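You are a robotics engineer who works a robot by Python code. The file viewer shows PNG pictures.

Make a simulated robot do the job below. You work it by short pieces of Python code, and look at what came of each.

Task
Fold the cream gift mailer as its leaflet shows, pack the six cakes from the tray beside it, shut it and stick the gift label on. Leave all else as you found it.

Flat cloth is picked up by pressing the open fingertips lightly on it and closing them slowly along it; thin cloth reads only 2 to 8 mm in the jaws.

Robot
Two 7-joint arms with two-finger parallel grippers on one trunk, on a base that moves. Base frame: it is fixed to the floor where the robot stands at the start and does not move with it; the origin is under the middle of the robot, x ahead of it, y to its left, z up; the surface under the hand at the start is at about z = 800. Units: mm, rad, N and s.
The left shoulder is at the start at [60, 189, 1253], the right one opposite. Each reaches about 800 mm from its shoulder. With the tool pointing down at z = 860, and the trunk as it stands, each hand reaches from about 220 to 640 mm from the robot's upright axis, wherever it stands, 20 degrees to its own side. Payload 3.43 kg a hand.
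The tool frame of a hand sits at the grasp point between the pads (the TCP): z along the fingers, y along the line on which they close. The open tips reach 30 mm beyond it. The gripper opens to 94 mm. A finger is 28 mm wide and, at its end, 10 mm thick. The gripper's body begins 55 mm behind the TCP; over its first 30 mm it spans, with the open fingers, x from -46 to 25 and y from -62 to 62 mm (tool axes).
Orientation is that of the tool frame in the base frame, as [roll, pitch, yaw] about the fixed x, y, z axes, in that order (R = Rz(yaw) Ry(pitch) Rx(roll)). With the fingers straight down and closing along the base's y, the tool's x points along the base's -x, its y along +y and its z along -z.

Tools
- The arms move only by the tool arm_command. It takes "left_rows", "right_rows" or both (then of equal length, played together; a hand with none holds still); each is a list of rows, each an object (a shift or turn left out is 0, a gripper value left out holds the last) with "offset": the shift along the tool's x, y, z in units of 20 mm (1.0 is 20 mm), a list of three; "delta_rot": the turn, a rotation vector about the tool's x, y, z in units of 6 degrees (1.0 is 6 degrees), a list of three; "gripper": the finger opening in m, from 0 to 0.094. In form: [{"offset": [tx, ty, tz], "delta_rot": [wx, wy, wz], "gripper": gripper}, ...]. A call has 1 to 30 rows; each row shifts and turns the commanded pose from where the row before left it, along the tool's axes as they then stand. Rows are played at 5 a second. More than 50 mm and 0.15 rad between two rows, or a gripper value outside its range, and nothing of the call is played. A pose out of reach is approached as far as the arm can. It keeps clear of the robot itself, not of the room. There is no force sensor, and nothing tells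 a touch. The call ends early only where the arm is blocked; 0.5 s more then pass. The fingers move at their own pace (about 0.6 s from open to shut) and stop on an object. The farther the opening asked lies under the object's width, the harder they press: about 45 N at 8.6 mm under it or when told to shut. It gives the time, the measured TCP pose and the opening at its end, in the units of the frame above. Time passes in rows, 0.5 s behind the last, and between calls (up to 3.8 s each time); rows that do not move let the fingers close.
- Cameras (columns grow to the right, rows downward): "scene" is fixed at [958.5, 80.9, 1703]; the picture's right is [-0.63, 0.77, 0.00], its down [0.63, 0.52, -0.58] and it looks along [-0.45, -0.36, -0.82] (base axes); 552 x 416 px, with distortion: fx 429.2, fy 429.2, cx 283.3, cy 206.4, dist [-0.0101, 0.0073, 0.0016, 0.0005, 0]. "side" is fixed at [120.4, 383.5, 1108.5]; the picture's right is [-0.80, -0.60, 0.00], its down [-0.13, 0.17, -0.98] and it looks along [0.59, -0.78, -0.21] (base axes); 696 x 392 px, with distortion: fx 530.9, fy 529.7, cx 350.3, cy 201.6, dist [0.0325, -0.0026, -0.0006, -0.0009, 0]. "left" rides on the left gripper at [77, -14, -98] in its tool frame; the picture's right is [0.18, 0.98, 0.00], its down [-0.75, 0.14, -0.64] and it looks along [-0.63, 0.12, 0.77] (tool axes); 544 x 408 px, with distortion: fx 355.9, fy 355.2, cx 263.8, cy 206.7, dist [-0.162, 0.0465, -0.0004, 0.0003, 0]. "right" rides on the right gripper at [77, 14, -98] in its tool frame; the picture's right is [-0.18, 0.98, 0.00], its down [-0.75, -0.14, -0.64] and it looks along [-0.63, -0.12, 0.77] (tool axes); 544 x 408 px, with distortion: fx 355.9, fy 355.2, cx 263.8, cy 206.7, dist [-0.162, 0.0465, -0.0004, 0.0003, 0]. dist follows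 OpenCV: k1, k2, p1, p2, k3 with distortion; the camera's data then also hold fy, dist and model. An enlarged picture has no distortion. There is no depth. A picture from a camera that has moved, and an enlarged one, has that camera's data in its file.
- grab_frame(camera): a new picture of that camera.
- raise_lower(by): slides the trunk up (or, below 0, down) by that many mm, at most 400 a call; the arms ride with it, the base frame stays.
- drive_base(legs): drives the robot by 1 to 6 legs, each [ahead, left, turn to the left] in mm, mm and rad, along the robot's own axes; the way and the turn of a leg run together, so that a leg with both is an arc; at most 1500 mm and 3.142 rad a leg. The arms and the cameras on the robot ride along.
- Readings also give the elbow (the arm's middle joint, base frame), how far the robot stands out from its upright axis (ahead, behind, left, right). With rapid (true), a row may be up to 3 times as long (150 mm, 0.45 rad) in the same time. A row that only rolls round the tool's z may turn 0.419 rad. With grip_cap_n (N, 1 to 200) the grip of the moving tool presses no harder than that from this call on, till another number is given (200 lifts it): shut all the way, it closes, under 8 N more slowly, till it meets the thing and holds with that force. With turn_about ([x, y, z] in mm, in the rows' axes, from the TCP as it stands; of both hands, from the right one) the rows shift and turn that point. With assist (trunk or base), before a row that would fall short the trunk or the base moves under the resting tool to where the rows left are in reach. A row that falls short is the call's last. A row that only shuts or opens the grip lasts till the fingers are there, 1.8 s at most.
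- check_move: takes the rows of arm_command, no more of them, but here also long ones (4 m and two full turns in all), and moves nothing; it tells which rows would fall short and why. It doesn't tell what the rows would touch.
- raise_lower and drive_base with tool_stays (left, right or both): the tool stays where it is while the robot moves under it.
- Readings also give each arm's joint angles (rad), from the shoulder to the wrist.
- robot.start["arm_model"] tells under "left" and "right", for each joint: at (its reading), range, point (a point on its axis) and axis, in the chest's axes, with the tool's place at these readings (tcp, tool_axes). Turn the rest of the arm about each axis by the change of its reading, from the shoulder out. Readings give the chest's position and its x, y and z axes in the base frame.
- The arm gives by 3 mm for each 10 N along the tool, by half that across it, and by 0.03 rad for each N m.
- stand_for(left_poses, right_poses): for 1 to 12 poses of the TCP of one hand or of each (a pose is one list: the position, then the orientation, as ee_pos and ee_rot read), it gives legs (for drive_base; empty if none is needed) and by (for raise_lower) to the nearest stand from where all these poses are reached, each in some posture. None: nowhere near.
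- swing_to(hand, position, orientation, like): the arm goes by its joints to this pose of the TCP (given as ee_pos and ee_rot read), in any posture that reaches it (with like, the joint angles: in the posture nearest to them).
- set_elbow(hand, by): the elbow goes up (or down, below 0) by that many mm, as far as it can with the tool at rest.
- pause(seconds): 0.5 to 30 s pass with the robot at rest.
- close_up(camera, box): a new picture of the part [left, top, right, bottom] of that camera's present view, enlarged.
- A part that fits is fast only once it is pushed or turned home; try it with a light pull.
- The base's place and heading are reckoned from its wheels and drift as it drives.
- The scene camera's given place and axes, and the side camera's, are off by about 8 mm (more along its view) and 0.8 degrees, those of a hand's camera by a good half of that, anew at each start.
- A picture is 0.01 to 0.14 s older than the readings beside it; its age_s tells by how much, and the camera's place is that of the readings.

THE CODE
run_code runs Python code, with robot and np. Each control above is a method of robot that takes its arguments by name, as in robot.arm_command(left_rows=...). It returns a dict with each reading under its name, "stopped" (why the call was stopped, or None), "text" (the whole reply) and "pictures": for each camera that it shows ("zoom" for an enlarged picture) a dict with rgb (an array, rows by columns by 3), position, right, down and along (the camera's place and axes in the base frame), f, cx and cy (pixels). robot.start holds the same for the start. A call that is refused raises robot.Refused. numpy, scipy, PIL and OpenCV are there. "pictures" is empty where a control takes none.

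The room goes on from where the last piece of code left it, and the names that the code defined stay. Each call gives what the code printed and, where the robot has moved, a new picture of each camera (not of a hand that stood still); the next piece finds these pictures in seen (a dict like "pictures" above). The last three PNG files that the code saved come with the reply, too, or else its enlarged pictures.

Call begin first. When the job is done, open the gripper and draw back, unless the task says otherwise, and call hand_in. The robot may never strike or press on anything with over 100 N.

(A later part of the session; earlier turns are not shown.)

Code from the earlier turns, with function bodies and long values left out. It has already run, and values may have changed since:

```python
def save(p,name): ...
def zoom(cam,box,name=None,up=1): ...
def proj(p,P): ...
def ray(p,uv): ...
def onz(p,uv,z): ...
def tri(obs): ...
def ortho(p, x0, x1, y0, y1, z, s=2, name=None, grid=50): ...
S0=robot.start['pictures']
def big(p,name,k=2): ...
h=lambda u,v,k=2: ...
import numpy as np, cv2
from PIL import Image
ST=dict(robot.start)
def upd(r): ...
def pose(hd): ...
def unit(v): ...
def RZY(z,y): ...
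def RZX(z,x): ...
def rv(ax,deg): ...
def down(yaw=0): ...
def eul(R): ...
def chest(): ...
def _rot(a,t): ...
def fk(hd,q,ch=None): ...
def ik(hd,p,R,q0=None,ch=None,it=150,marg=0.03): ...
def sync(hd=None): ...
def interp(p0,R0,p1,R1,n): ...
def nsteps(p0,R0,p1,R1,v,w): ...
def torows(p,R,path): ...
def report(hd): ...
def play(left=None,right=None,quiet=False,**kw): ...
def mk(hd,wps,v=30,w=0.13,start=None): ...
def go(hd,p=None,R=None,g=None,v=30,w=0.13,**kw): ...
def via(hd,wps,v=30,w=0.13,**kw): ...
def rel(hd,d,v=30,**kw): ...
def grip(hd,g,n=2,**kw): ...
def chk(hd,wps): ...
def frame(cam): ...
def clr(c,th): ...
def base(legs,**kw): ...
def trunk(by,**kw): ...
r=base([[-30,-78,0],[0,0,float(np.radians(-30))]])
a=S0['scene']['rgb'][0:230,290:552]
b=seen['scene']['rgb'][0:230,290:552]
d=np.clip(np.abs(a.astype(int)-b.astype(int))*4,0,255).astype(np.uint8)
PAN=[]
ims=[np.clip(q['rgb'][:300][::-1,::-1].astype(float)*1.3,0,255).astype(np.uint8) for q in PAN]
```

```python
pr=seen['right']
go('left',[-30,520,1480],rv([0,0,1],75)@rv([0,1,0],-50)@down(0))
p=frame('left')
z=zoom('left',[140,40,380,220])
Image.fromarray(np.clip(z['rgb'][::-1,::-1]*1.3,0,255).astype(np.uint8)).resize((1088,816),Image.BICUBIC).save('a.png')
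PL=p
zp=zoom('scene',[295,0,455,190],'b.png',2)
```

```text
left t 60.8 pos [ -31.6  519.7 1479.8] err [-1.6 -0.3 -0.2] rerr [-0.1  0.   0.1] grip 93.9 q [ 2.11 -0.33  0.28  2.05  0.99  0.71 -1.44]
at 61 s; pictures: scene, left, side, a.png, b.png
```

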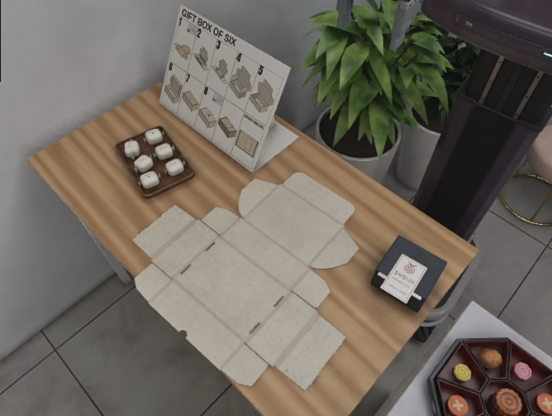

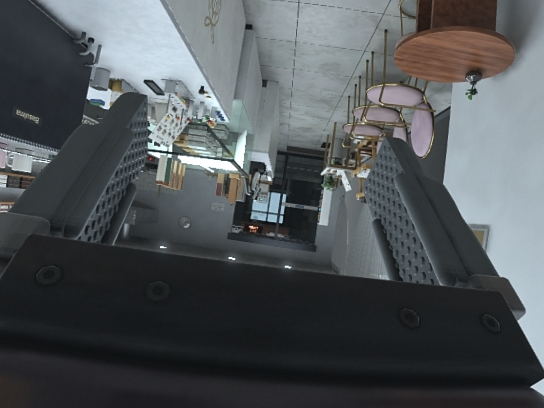

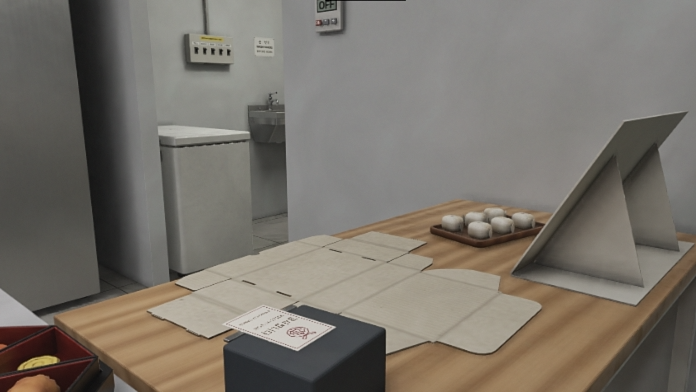

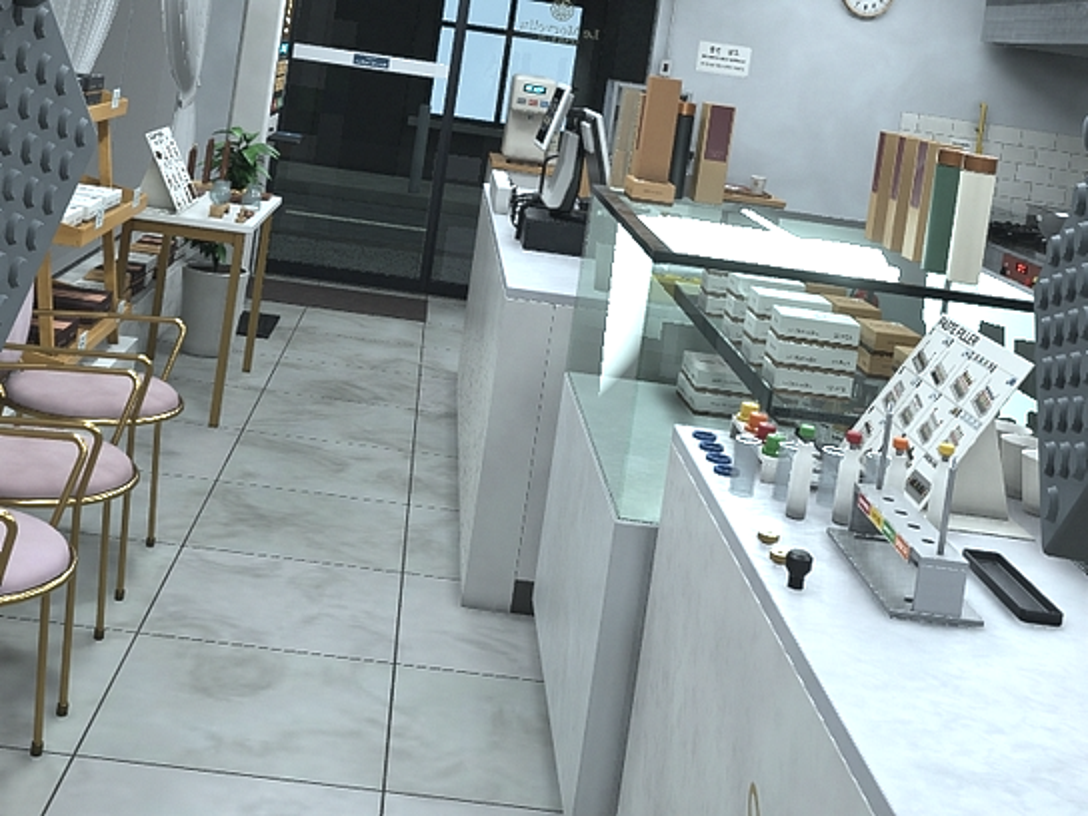

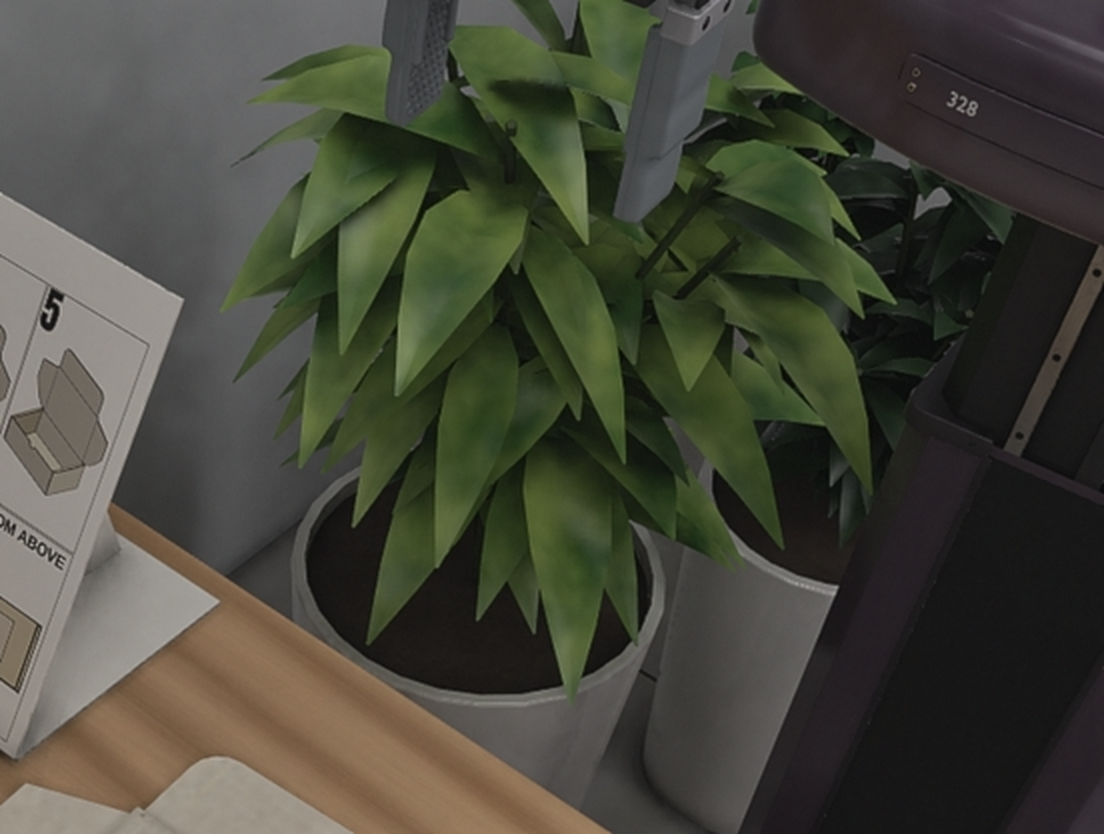

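```python
A=[(398,396),(440,568),(572,700),(624,463),(783,549),(870,494),(222,310),(587,243),(341,354),(301,468),(370,643),(250,102),(689,391),(294,257)]
B=[(430,243),(572,268),(640,285),(628,356),(733,394),(752,547),(408,357),(325,365),(460,480),(570,300),(706,362),(530,280),(690,415),(378,415)]
for a in A:
    o=sorted([(tri([(zp,h(*a)),(pr,h(*b))])[1][0],b) for b in B])[:2]
    print(a,[(round(e,1),b,tri([(zp,h(*a)),(pr,h(*b))])[0].round()) for e,b in o if e<6])
im=ortho(z,-1000,1800,1500,9000,0,s=0.18,grid=500,name='a.png')
print(z['position'])
```

```text
(398, 396) [(np.float64(4.6), (530, 280), array([ 400., -234., 1178.]))]
(440, 568) [(np.float64(0.5), (640, 285), array([ 433., -188., 1134.])), (np.float64(3.5), (690, 415), array([ 473., -172., 1176.]))]
(572, 700) []
(624, 463) []
(783, 549) []
(870, 494) []
(222, 310) [(np.float64(4.8), (325, 365), array([ 415., -318., 1189.]))]
(587, 243) [(np.float64(0.6), (733, 394), array([ 385., -177., 1272.])), (np.float64(1.7), (706, 362), array([ 378., -181., 1267.]))]
(341, 354) []
(301, 468) [(np.float64(2.5), (430, 243), array([ 405., -279., 1117.]))]
(370, 643) [(np.float64(1.8), (752, 547), array([ 541., -154., 1199.])), (np.float64(2.1), (628, 356), array([ 478., -194., 1122.]))]
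(250, 102) []
(689, 391) []
(294, 257) [(np.float64(0.5), (325, 365), array([ 396., -300., 1216.])), (np.float64(3.3), (378, 415), array([ 411., -287., 1229.]))]
[ -48.8  395.7 1483. ]
at 61 s; pictures: a.png
```

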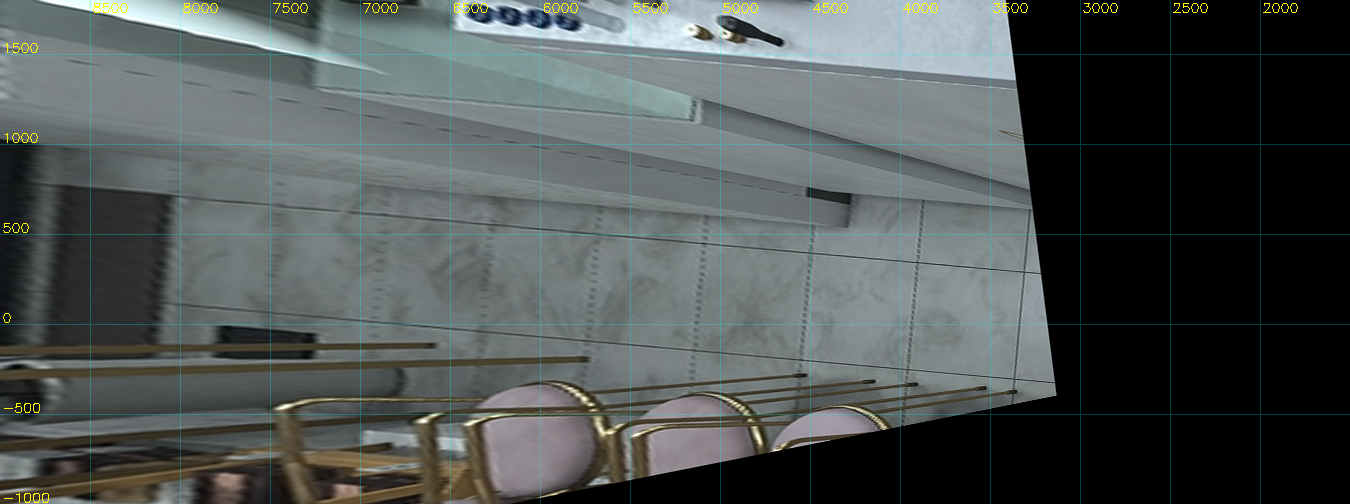

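```python
via('left',[([100,520,1400],rv([0,0,1],90)@rv([0,1,0],-20)@down(0)),([120,480,1330],down(110))])
grip('left',0,quiet=True)
grip('left',94,quiet=True)
p=frame('left')
a=ortho(p,-900,700,-100,2100,0,s=0.35,grid=200)
b=ortho(PAN[2],-900,700,1000,3500,0,s=0.35,grid=200)
Image.fromarray(np.clip(np.hstack([b,a])*1.3,0,255).astype(np.uint8)).save('a.png')
```

```text
left t 63.4 pos [ 118.7  479.1 1328.9] err [-1.3 -0.9 -1.1] rerr [-0.2  0.1  0.2] grip 93.9 q [1.36 0.07 0.22 1.97 0.   0.89 0.56]
at 66 s; pictures: scene, left, side, a.png
```

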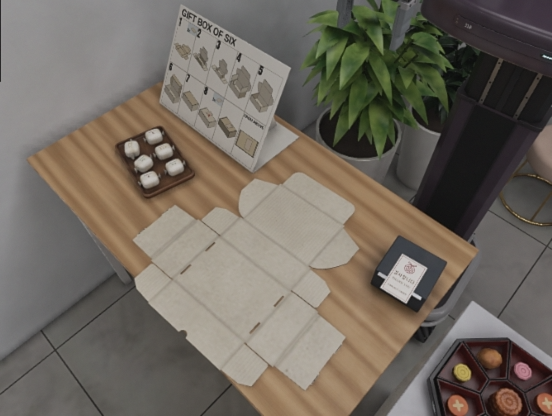

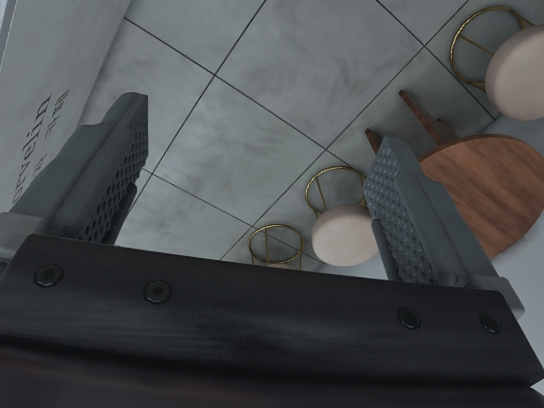

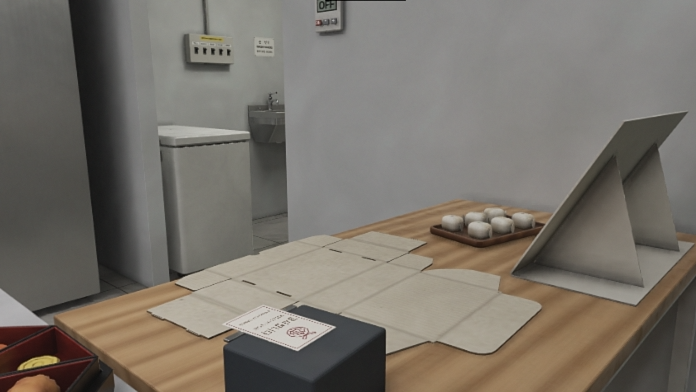

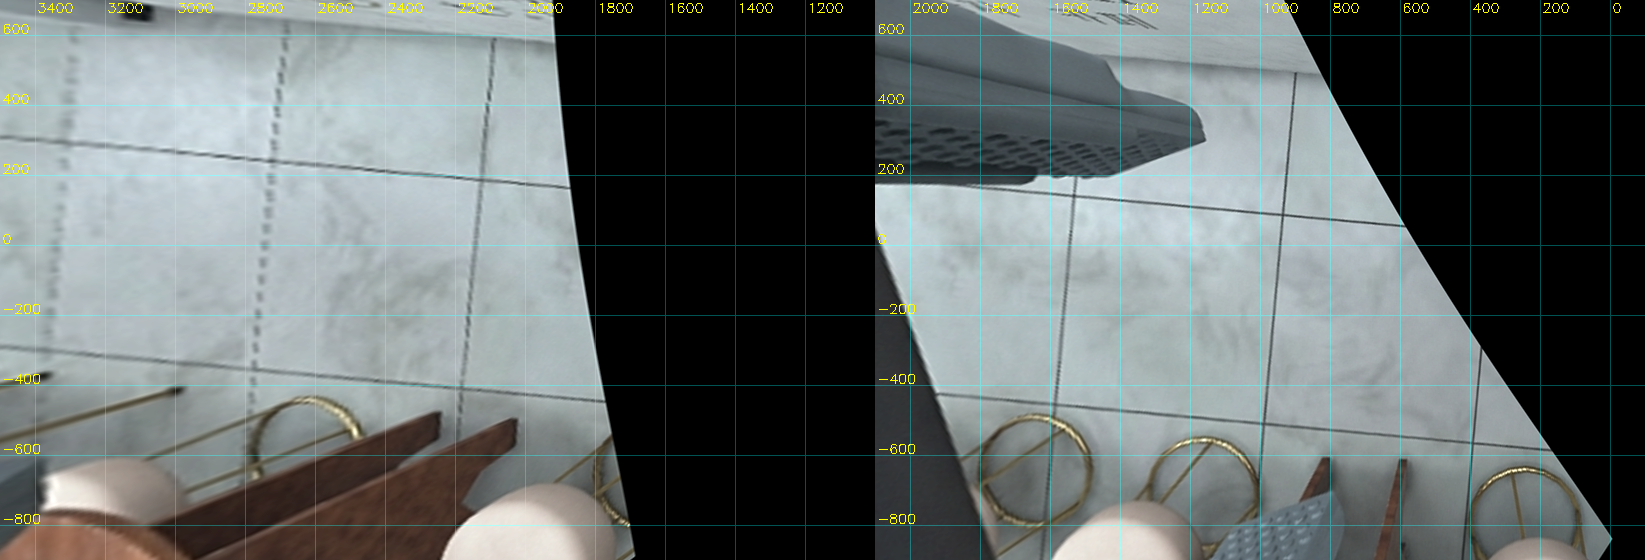

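```python
def rob():
    x,y,th=ST['robot x, y, heading']; c,C=chest(); th=np.arctan2(C[1,0],C[0,0])
    return np.array([x,y,0.]),rv([0,0,1],np.degrees(th)),np.degrees(th)
def W(p,R=None):
    c,Q,_=rob()
    return (c+Q@np.array(p,float)) if R is None else (c+Q@np.array(p,float),Q@R)
def goto(x,y,th=None):
    c,Q,t0=rob(); d=Q.T@(np.array([x,y,0])-c); n=int(np.ceil(np.linalg.norm(d)/1400+1e-6))
    legs=[[float(d[0]/n),float(d[1]/n),0.]]*n if np.linalg.norm(d)>2 else []
    if th is not None:
        dt=(th-t0+180)%360-180
        if abs(dt)>0.3: legs=legs+[[0.,0.,float(np.radians(dt))]]
    if legs: return base(legs)
via('left',[([280,380,1330],down(50)),W([420,170,1370],rv([0,1,0],-20)@down(0))])
via('right',[W([440,-170,1400],rv([0,1,0],-35)@down(0))])
r=goto(-40,700,85)
if not r['stopped']: r=goto(90,2200)
def floor(cams,x0,x1,y0,y1,s,name,grid=200):
    ims=[ortho(p,x0,x1,y0,y1,0,s=s,grid=grid) for p in cams]
    Image.fromarray(np.vstack(ims)).save(name)
floor([frame('left'),frame('right')],-700,1100,2200,6200,0.25,'a.png')
```

```text
left t 70.4 pos [ 410.3  144.9 1370.7] err [ 0.7 -0.6  0.7] rerr [-0.1  0.  -0.1] grip 93.7 q [-0.06 -0.08  0.23  2.   -0.03  0.65  0.09]
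right t 73.2 pos [ 426.9 -193.9 1399.3] err [-2.3  0.6 -0.7] rerr [ 0.   0.2 -0.1] grip 94.3 q [-0.08 -0.24  0.36  2.03 -0.12  0.39  0.18]
None [-48.6, 707.9, 1.451] [-46.1, 708.0, 1380.3]
None [102.5, 2196.0, 1.436] [104.3, 2199.1, 1380.0]
at 89 s; pictures: scene, right, left, side, a.png
```

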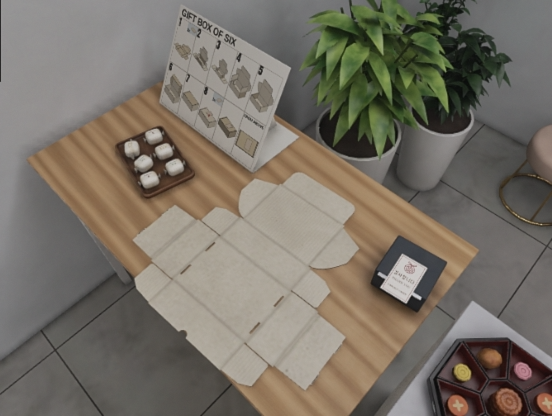

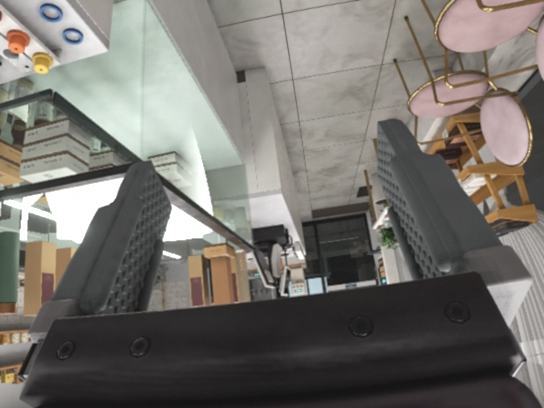

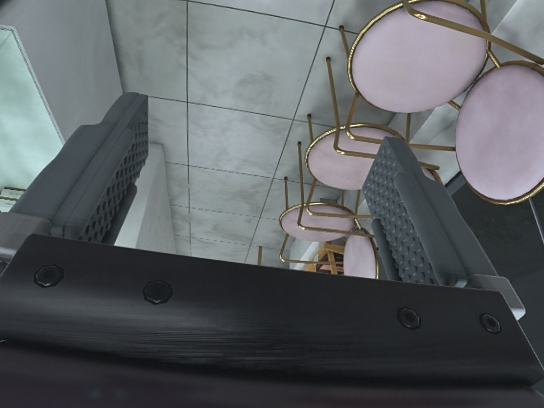

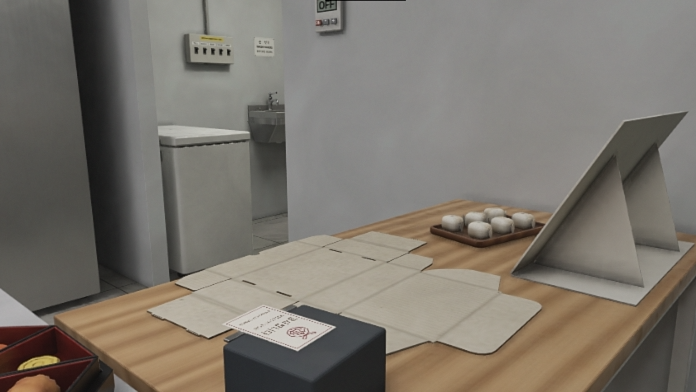

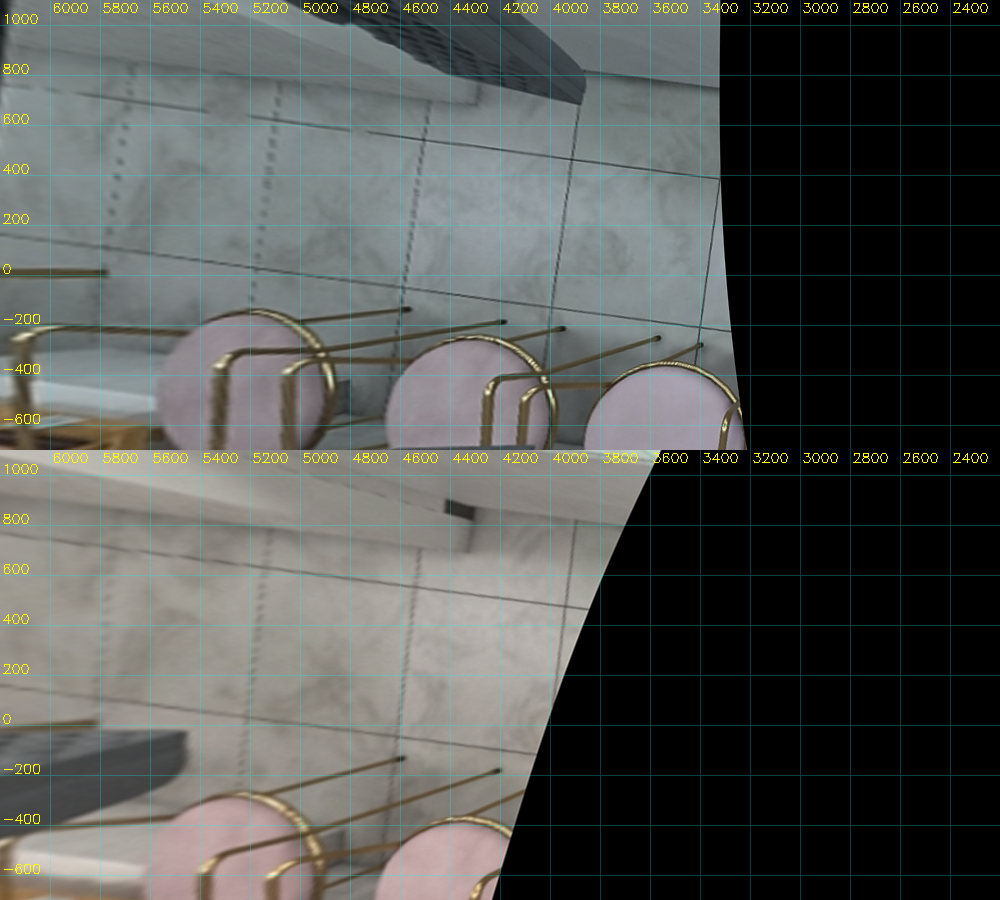

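```python
r=goto(180,3500)
if not r['stopped']: r=goto(330,4800)
floor([frame('left'),frame('right')],-300,1700,5500,9200,0.25,'a.png')
```

```text
None [201.1, 3519.9, 1.418] [197.7, 3519.1, 1380.2]
None [336.7, 4803.7, 1.405] [337.0, 4802.8, 1380.8]
at 103 s; pictures: scene, right, left, side, a.png
```

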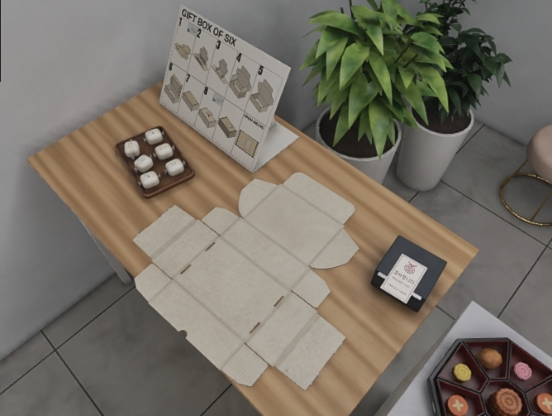

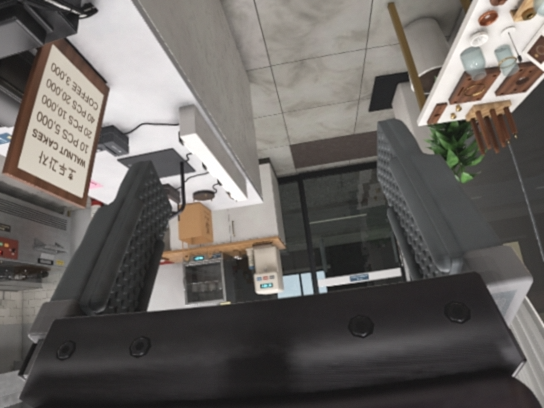

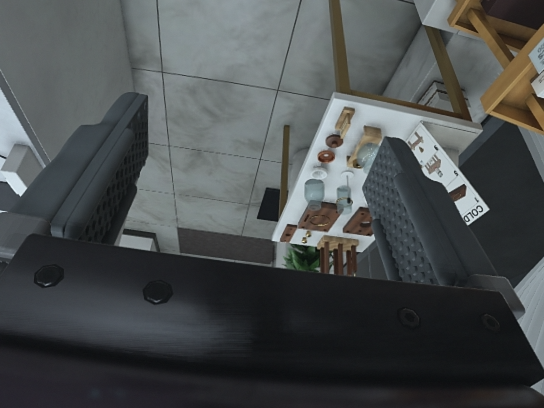

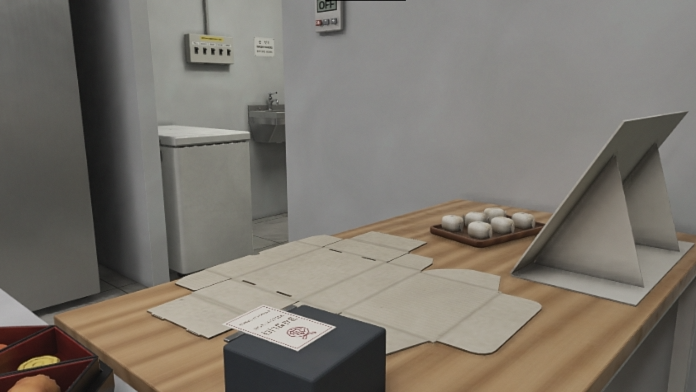

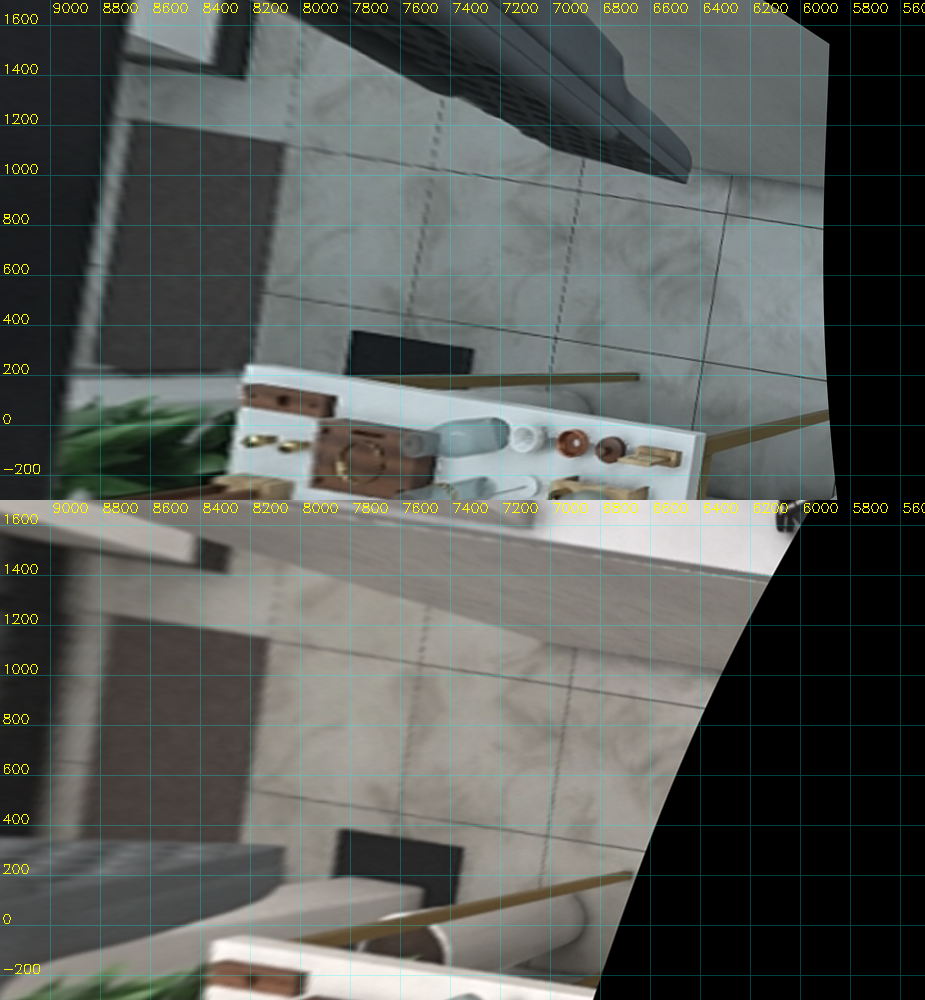

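```python
r=goto(570,6150)
if not r['stopped']:
    via('right',[W([400,-280,1400],rv([0,0,1],-50)@rv([0,1,0],-25)@down(0))])
    a=ortho(frame('right'),0,3200,6200,8800,0,s=0.25,grid=200); b=ortho(frame('left'),0,3200,6200,8800,0,s=0.25,grid=200)
    Image.fromarray(np.hstack([b,a])).save('a.png')
```

```text
None [565.0, 6145.9, 1.39] [564.2, 6143.2, 1379.7]
right t 112.3 pos [ 913.2 6490.7 1399.8] err [-0.1  2.6 -0.2] rerr [0.1 0.  0.2] grip 94.3 q [ 0.08 -0.15  0.29  1.93 -0.43  0.8   1.04]
at 112 s; pictures: scene, right, left, side, a.png
```

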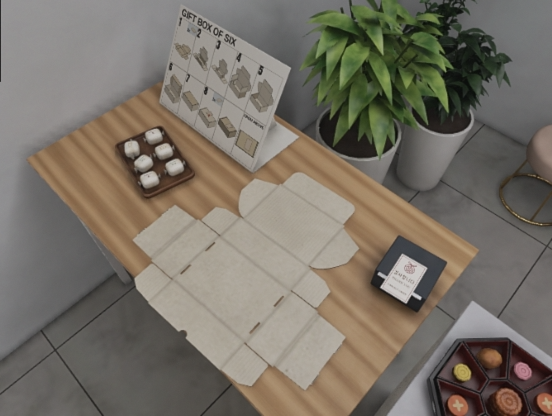

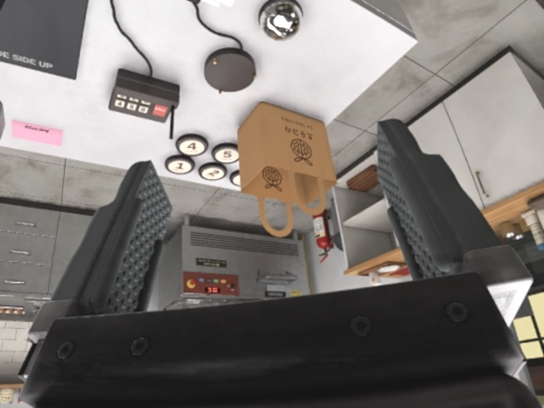

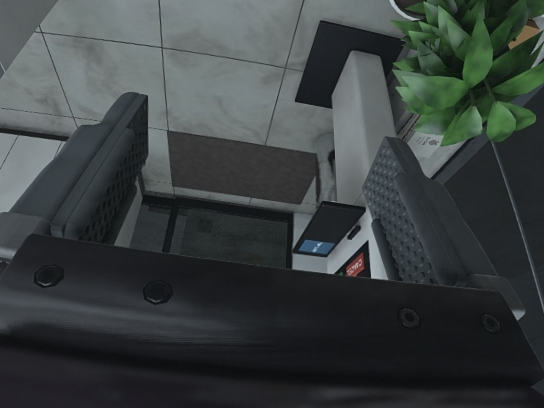

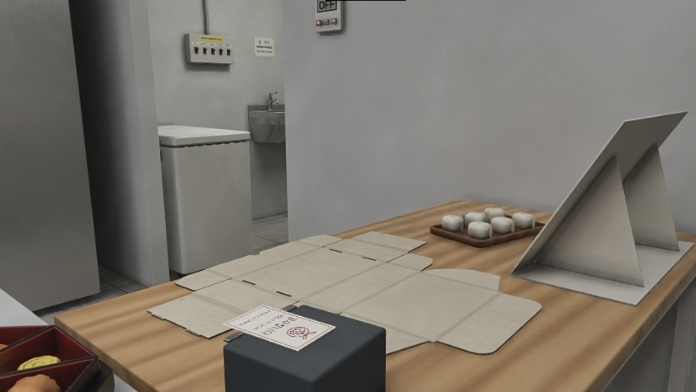

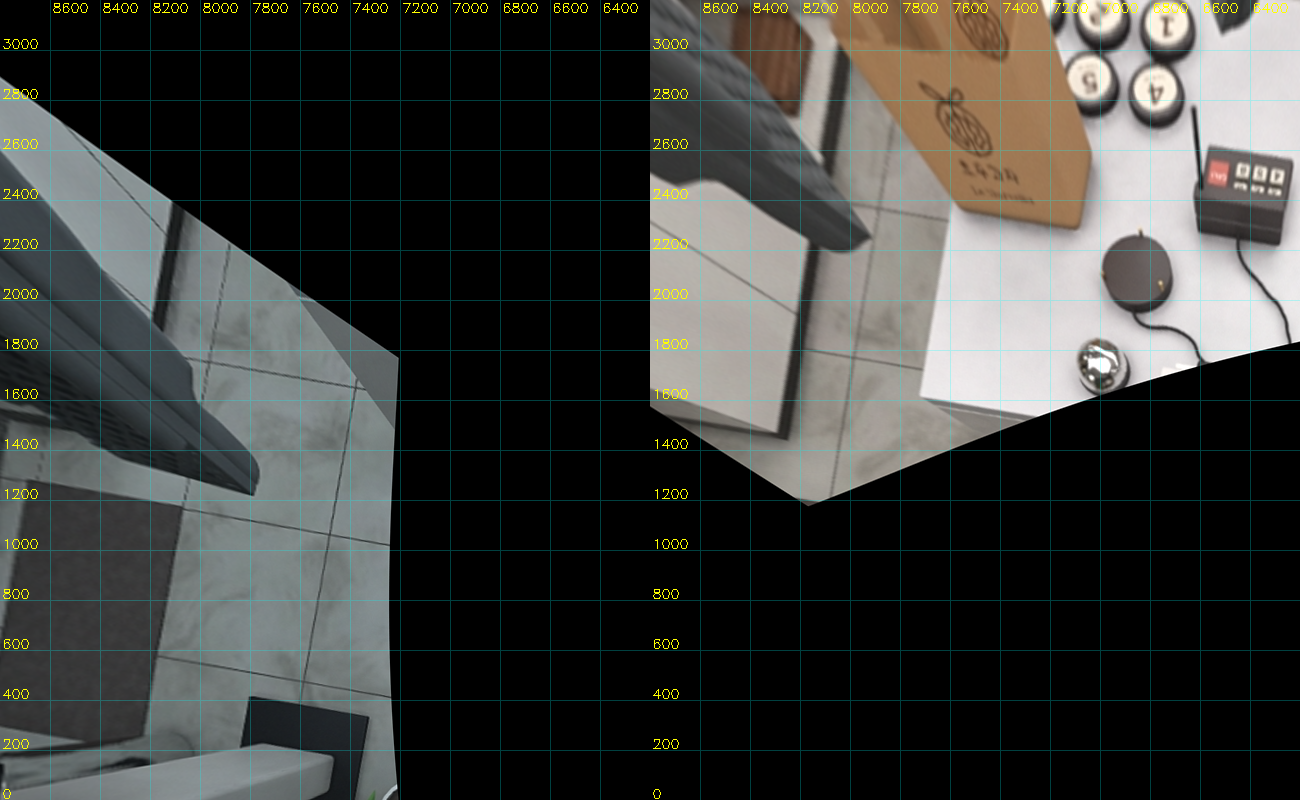

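```python
via('right',[W([440,-170,1400],rv([0,1,0],-25)@down(0))],quiet=True)
r=goto(800,7250)
if not r['stopped']: r=goto(880,7520,-10)
a=ortho(frame('right'),1400,4400,5800,8600,0,s=0.25,grid=200); b=ortho(frame('left'),1400,4400,5800,8600,0,s=0.25,grid=200)
Image.fromarray(np.hstack([b,a])).save('a.png')
```

```text
None [804.9, 7246.3, 1.375] [806.3, 7249.9, 1380.1]
None [879.5, 7522.7, -0.143] [881.2, 7521.9, 1380.6]
at 126 s; pictures: scene, right, left, side, a.png
```

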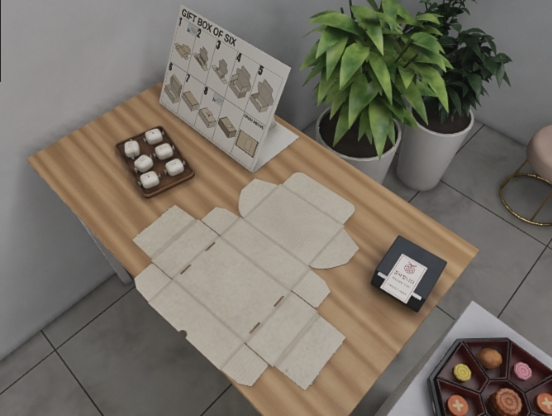

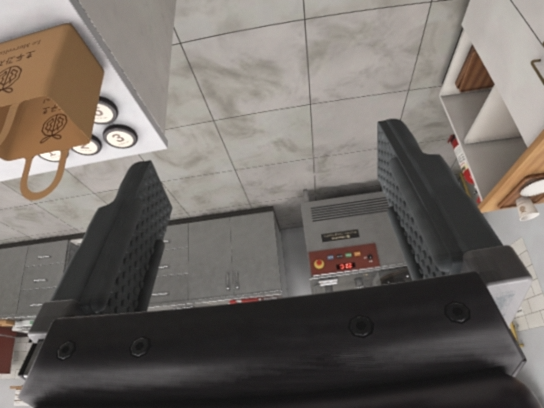

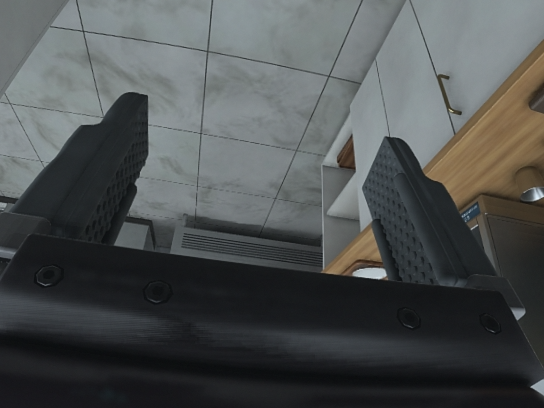

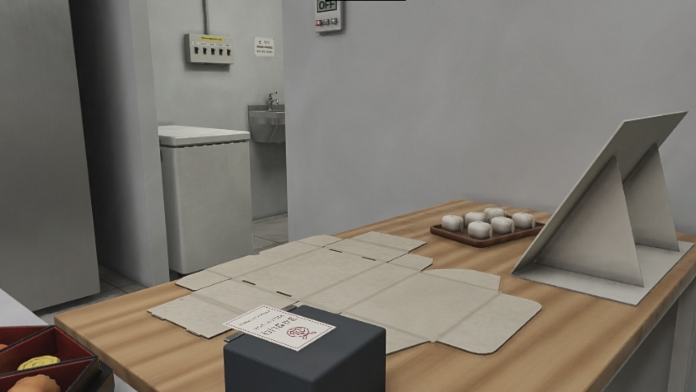

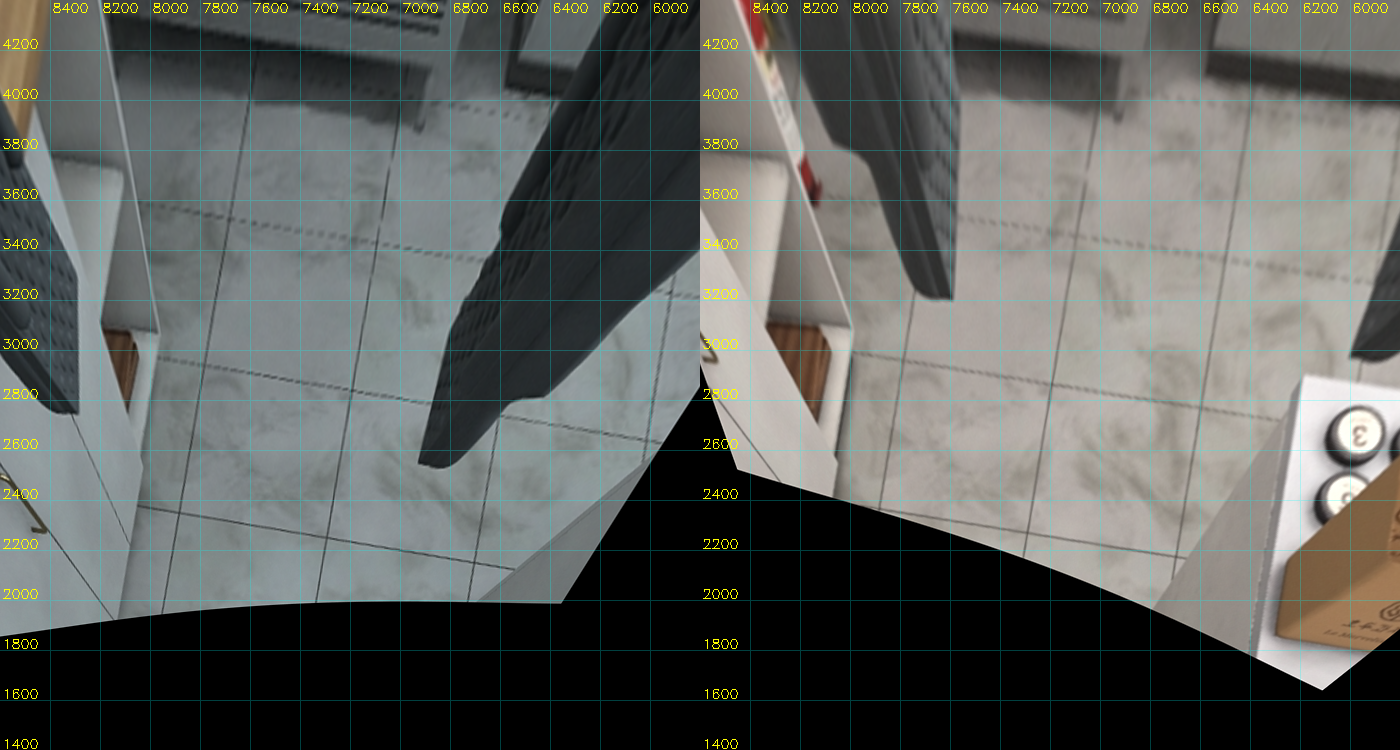

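```python
r=goto(2650,7230,-100)
a=ortho(frame('right'),500,4200,2000,6600,0,s=0.15,grid=400); b=ortho(frame('left'),500,4200,2000,6600,0,s=0.15,grid=400)
Image.fromarray(np.hstack([b,a])).save('a.png')
```

```text
None [2669.5, 7213.4, -1.74] [2669.3, 7215.7, 1380.1]
at 139 s; pictures: scene, right, left, side, a.png
```

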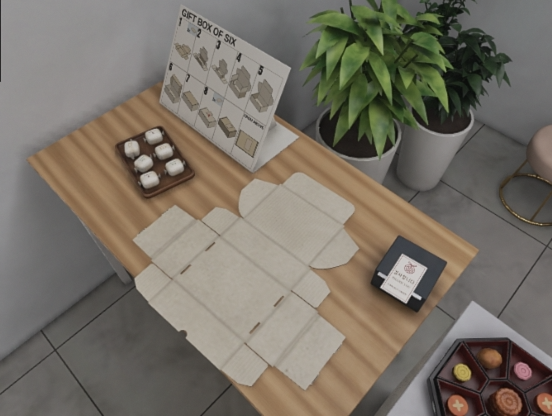

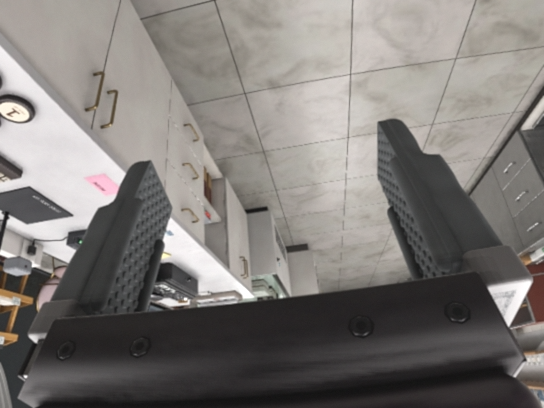

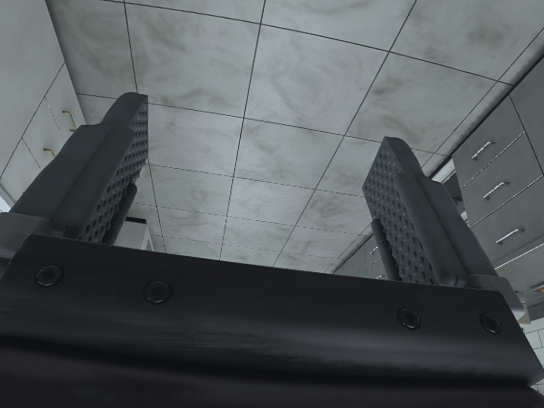

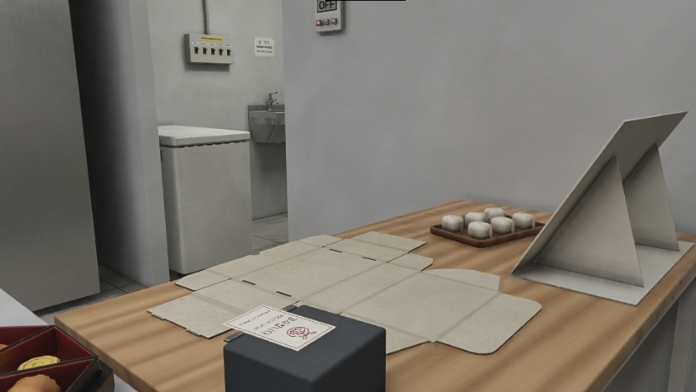

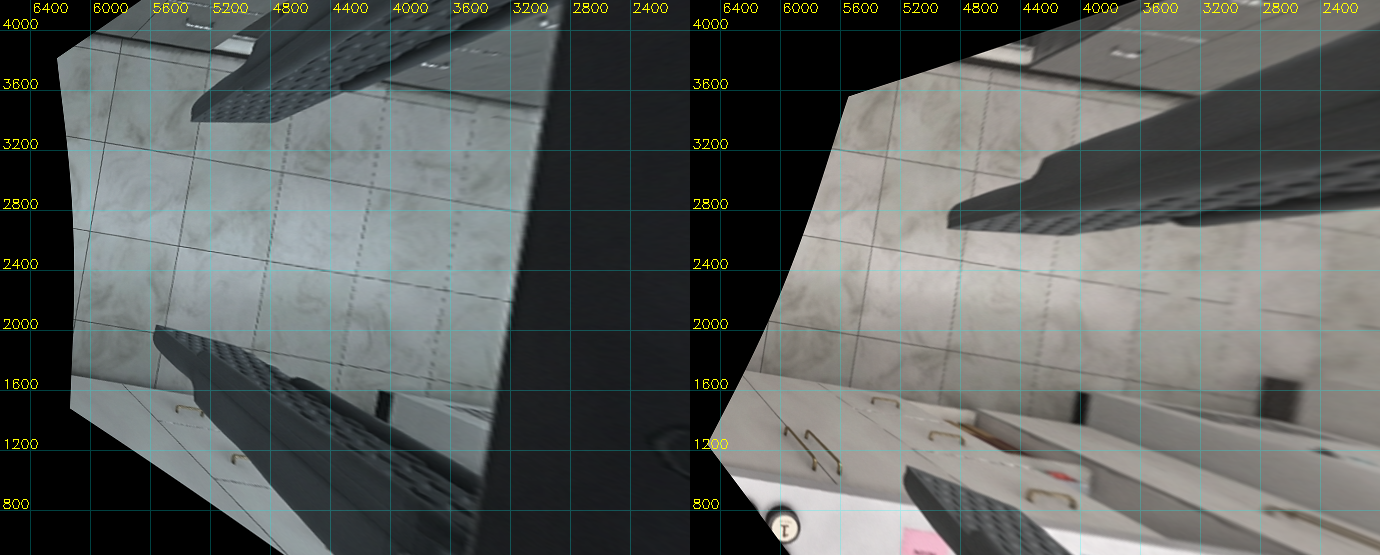

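```python
r=goto(2650,5000)
if not r['stopped']: r=goto(2450,3000)
a=ortho(frame('right'),-200,3500,-2000,2600,0,s=0.15,grid=400); b=ortho(frame('left'),-200,3500,-2000,2600,0,s=0.15,grid=400)
Image.fromarray(np.hstack([b,a])).save('a.png')
```

```text
None [2630.8, 4993.6, -1.767] [2626.5, 4991.5, 1378.5]
None [2425.9, 2982.2, -1.793] [2423.0, 2985.8, 1379.9]
at 162 s; pictures: scene, right, left, side, a.png
```

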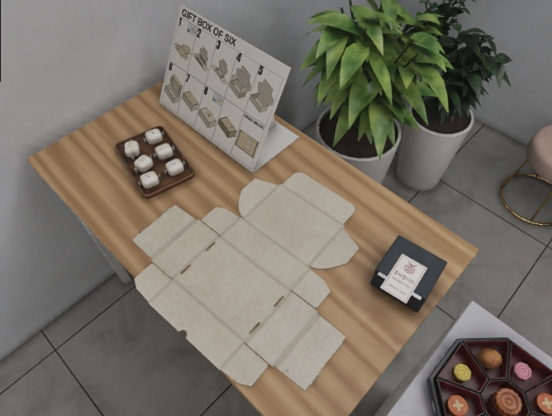

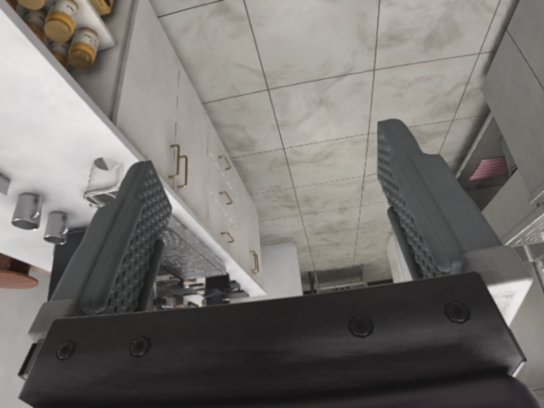

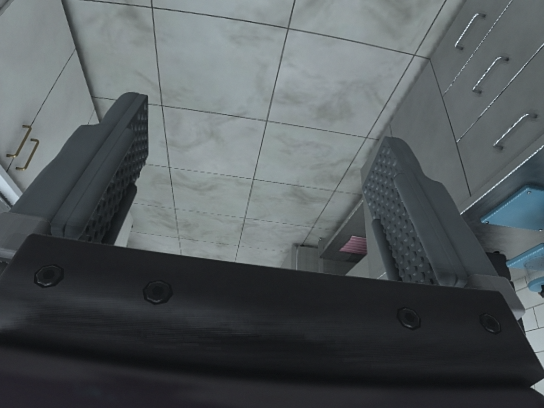

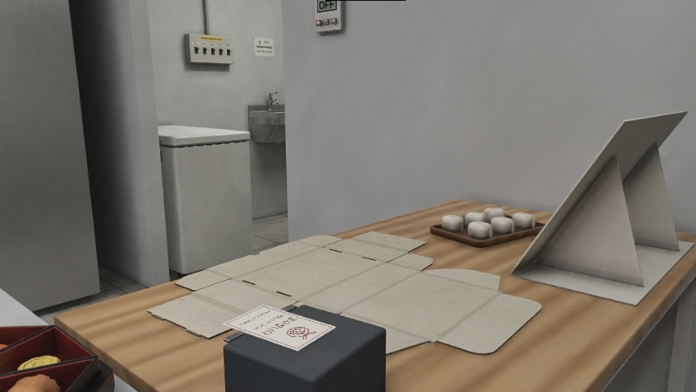

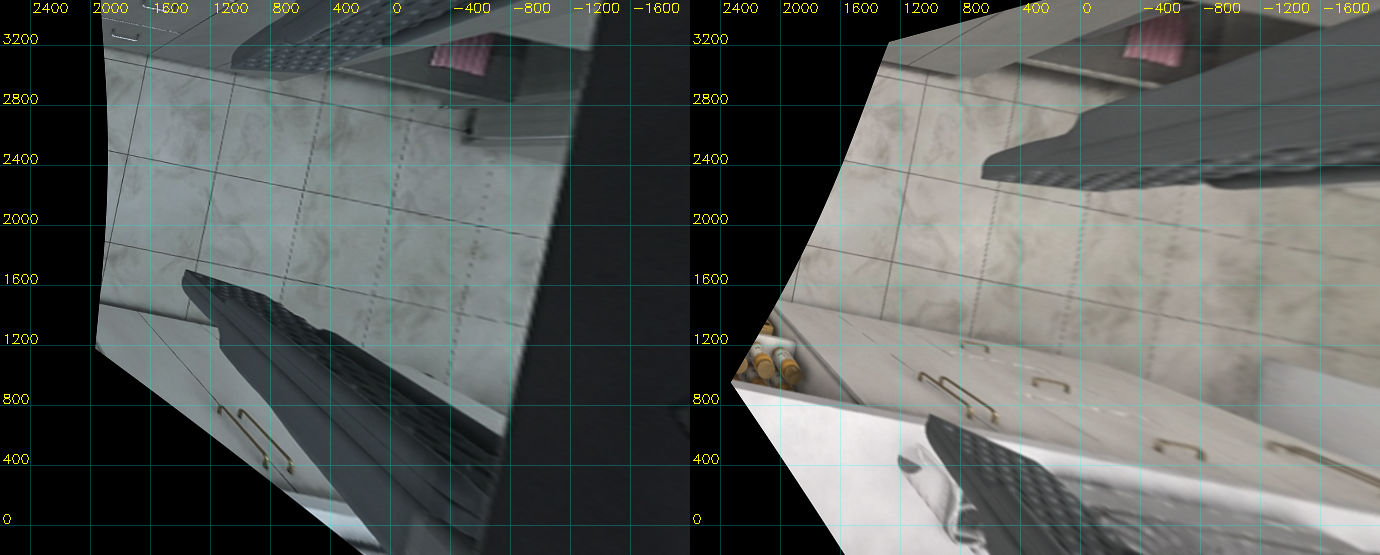

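```python
r=goto(2150,1200)
if not r['stopped']: r=goto(1750,-450,169)
a=ortho(frame('right'),-200,1400,-1300,500,800,s=0.4,grid=100); b=ortho(frame('left'),-200,1400,-1300,500,800,s=0.4,grid=100)
Image.fromarray(np.hstack([b,a])).save('a.png')
```

```text
None [2131.9, 1178.9, -1.811] [2131.5, 1176.1, 1379.8]
None [1725.5, -468.0, 2.964] [1728.1, -469.0, 1379.7]
at 184 s; pictures: scene, right, left, side, a.png
```

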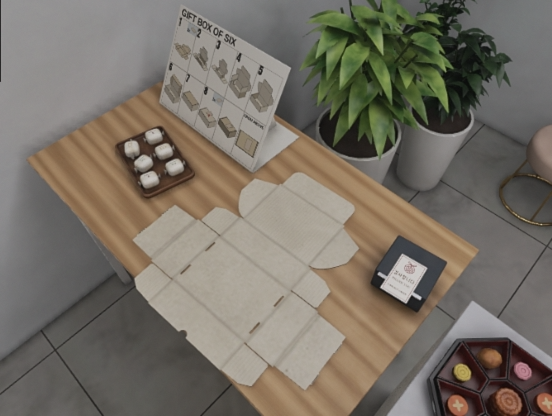

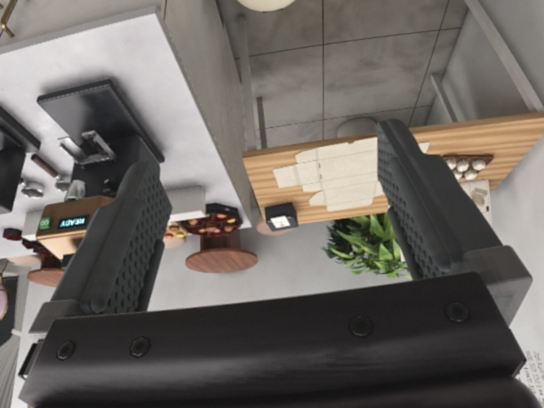

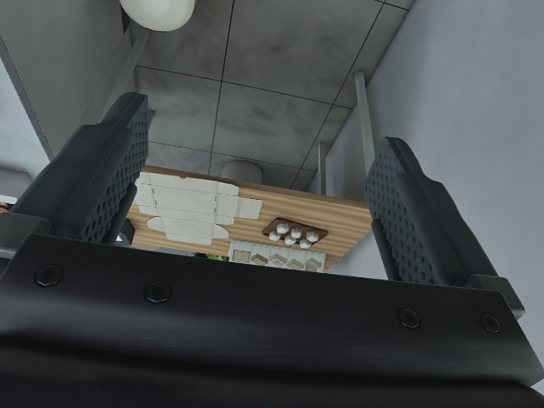

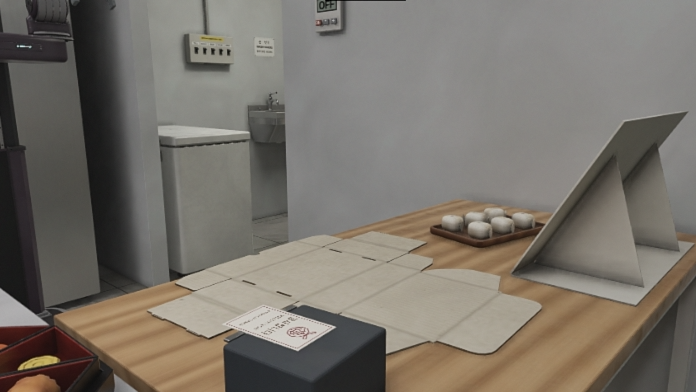

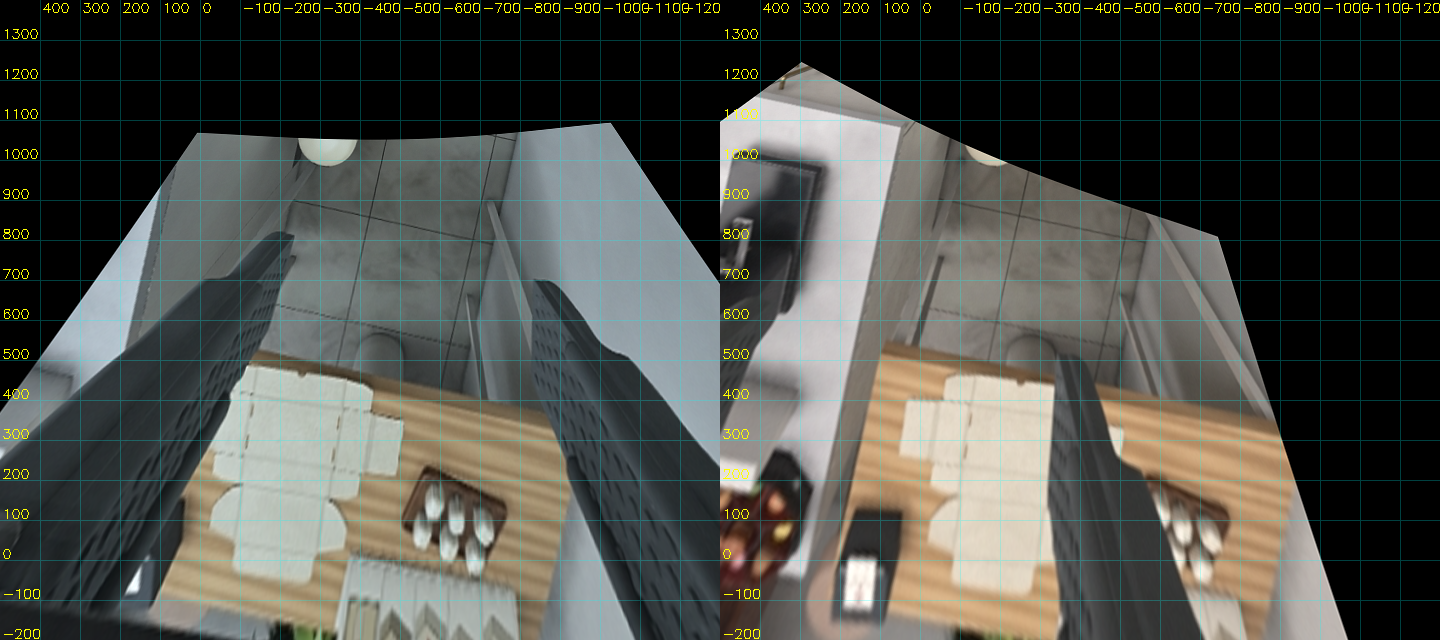

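```python
play(right=mk('right',[W([420,-170,1380],rv([0,1,0],8)@down(0))]),left=mk('left',[W([420,170,1380],rv([0,1,0],5)@down(0))]))
a=ortho(frame('right'),200,1700,-1200,300,0,s=0.45,grid=100); b=ortho(frame('left'),200,1700,-1200,300,0,s=0.45,grid=100)
Image.fromarray(np.hstack([b,a])).save('a.png')
print(frame('right')['position'],frame('left')['position'])
```

```text
left t 186.1 pos [1282.  -560.1 1377.2] err [ 0.4 -1.3 -2.8] rerr [ 1.9 10.1  0.1] grip 93.7 q [-0.06  0.04  0.3   1.76 -0.    0.96  0.06]
right t 186.1 pos [1334.5 -223.  1389.4] err [-8.9  1.4  9.4] rerr [ 2.8 15.3  0.1] grip 94.3 q [-0.05  0.07  0.21  1.77 -0.01  0.95  0.06]
[1419.4 -254.4 1475.1] [1371.4 -559.9 1466.4]
at 186 s; pictures: scene, right, left, side, a.png
```

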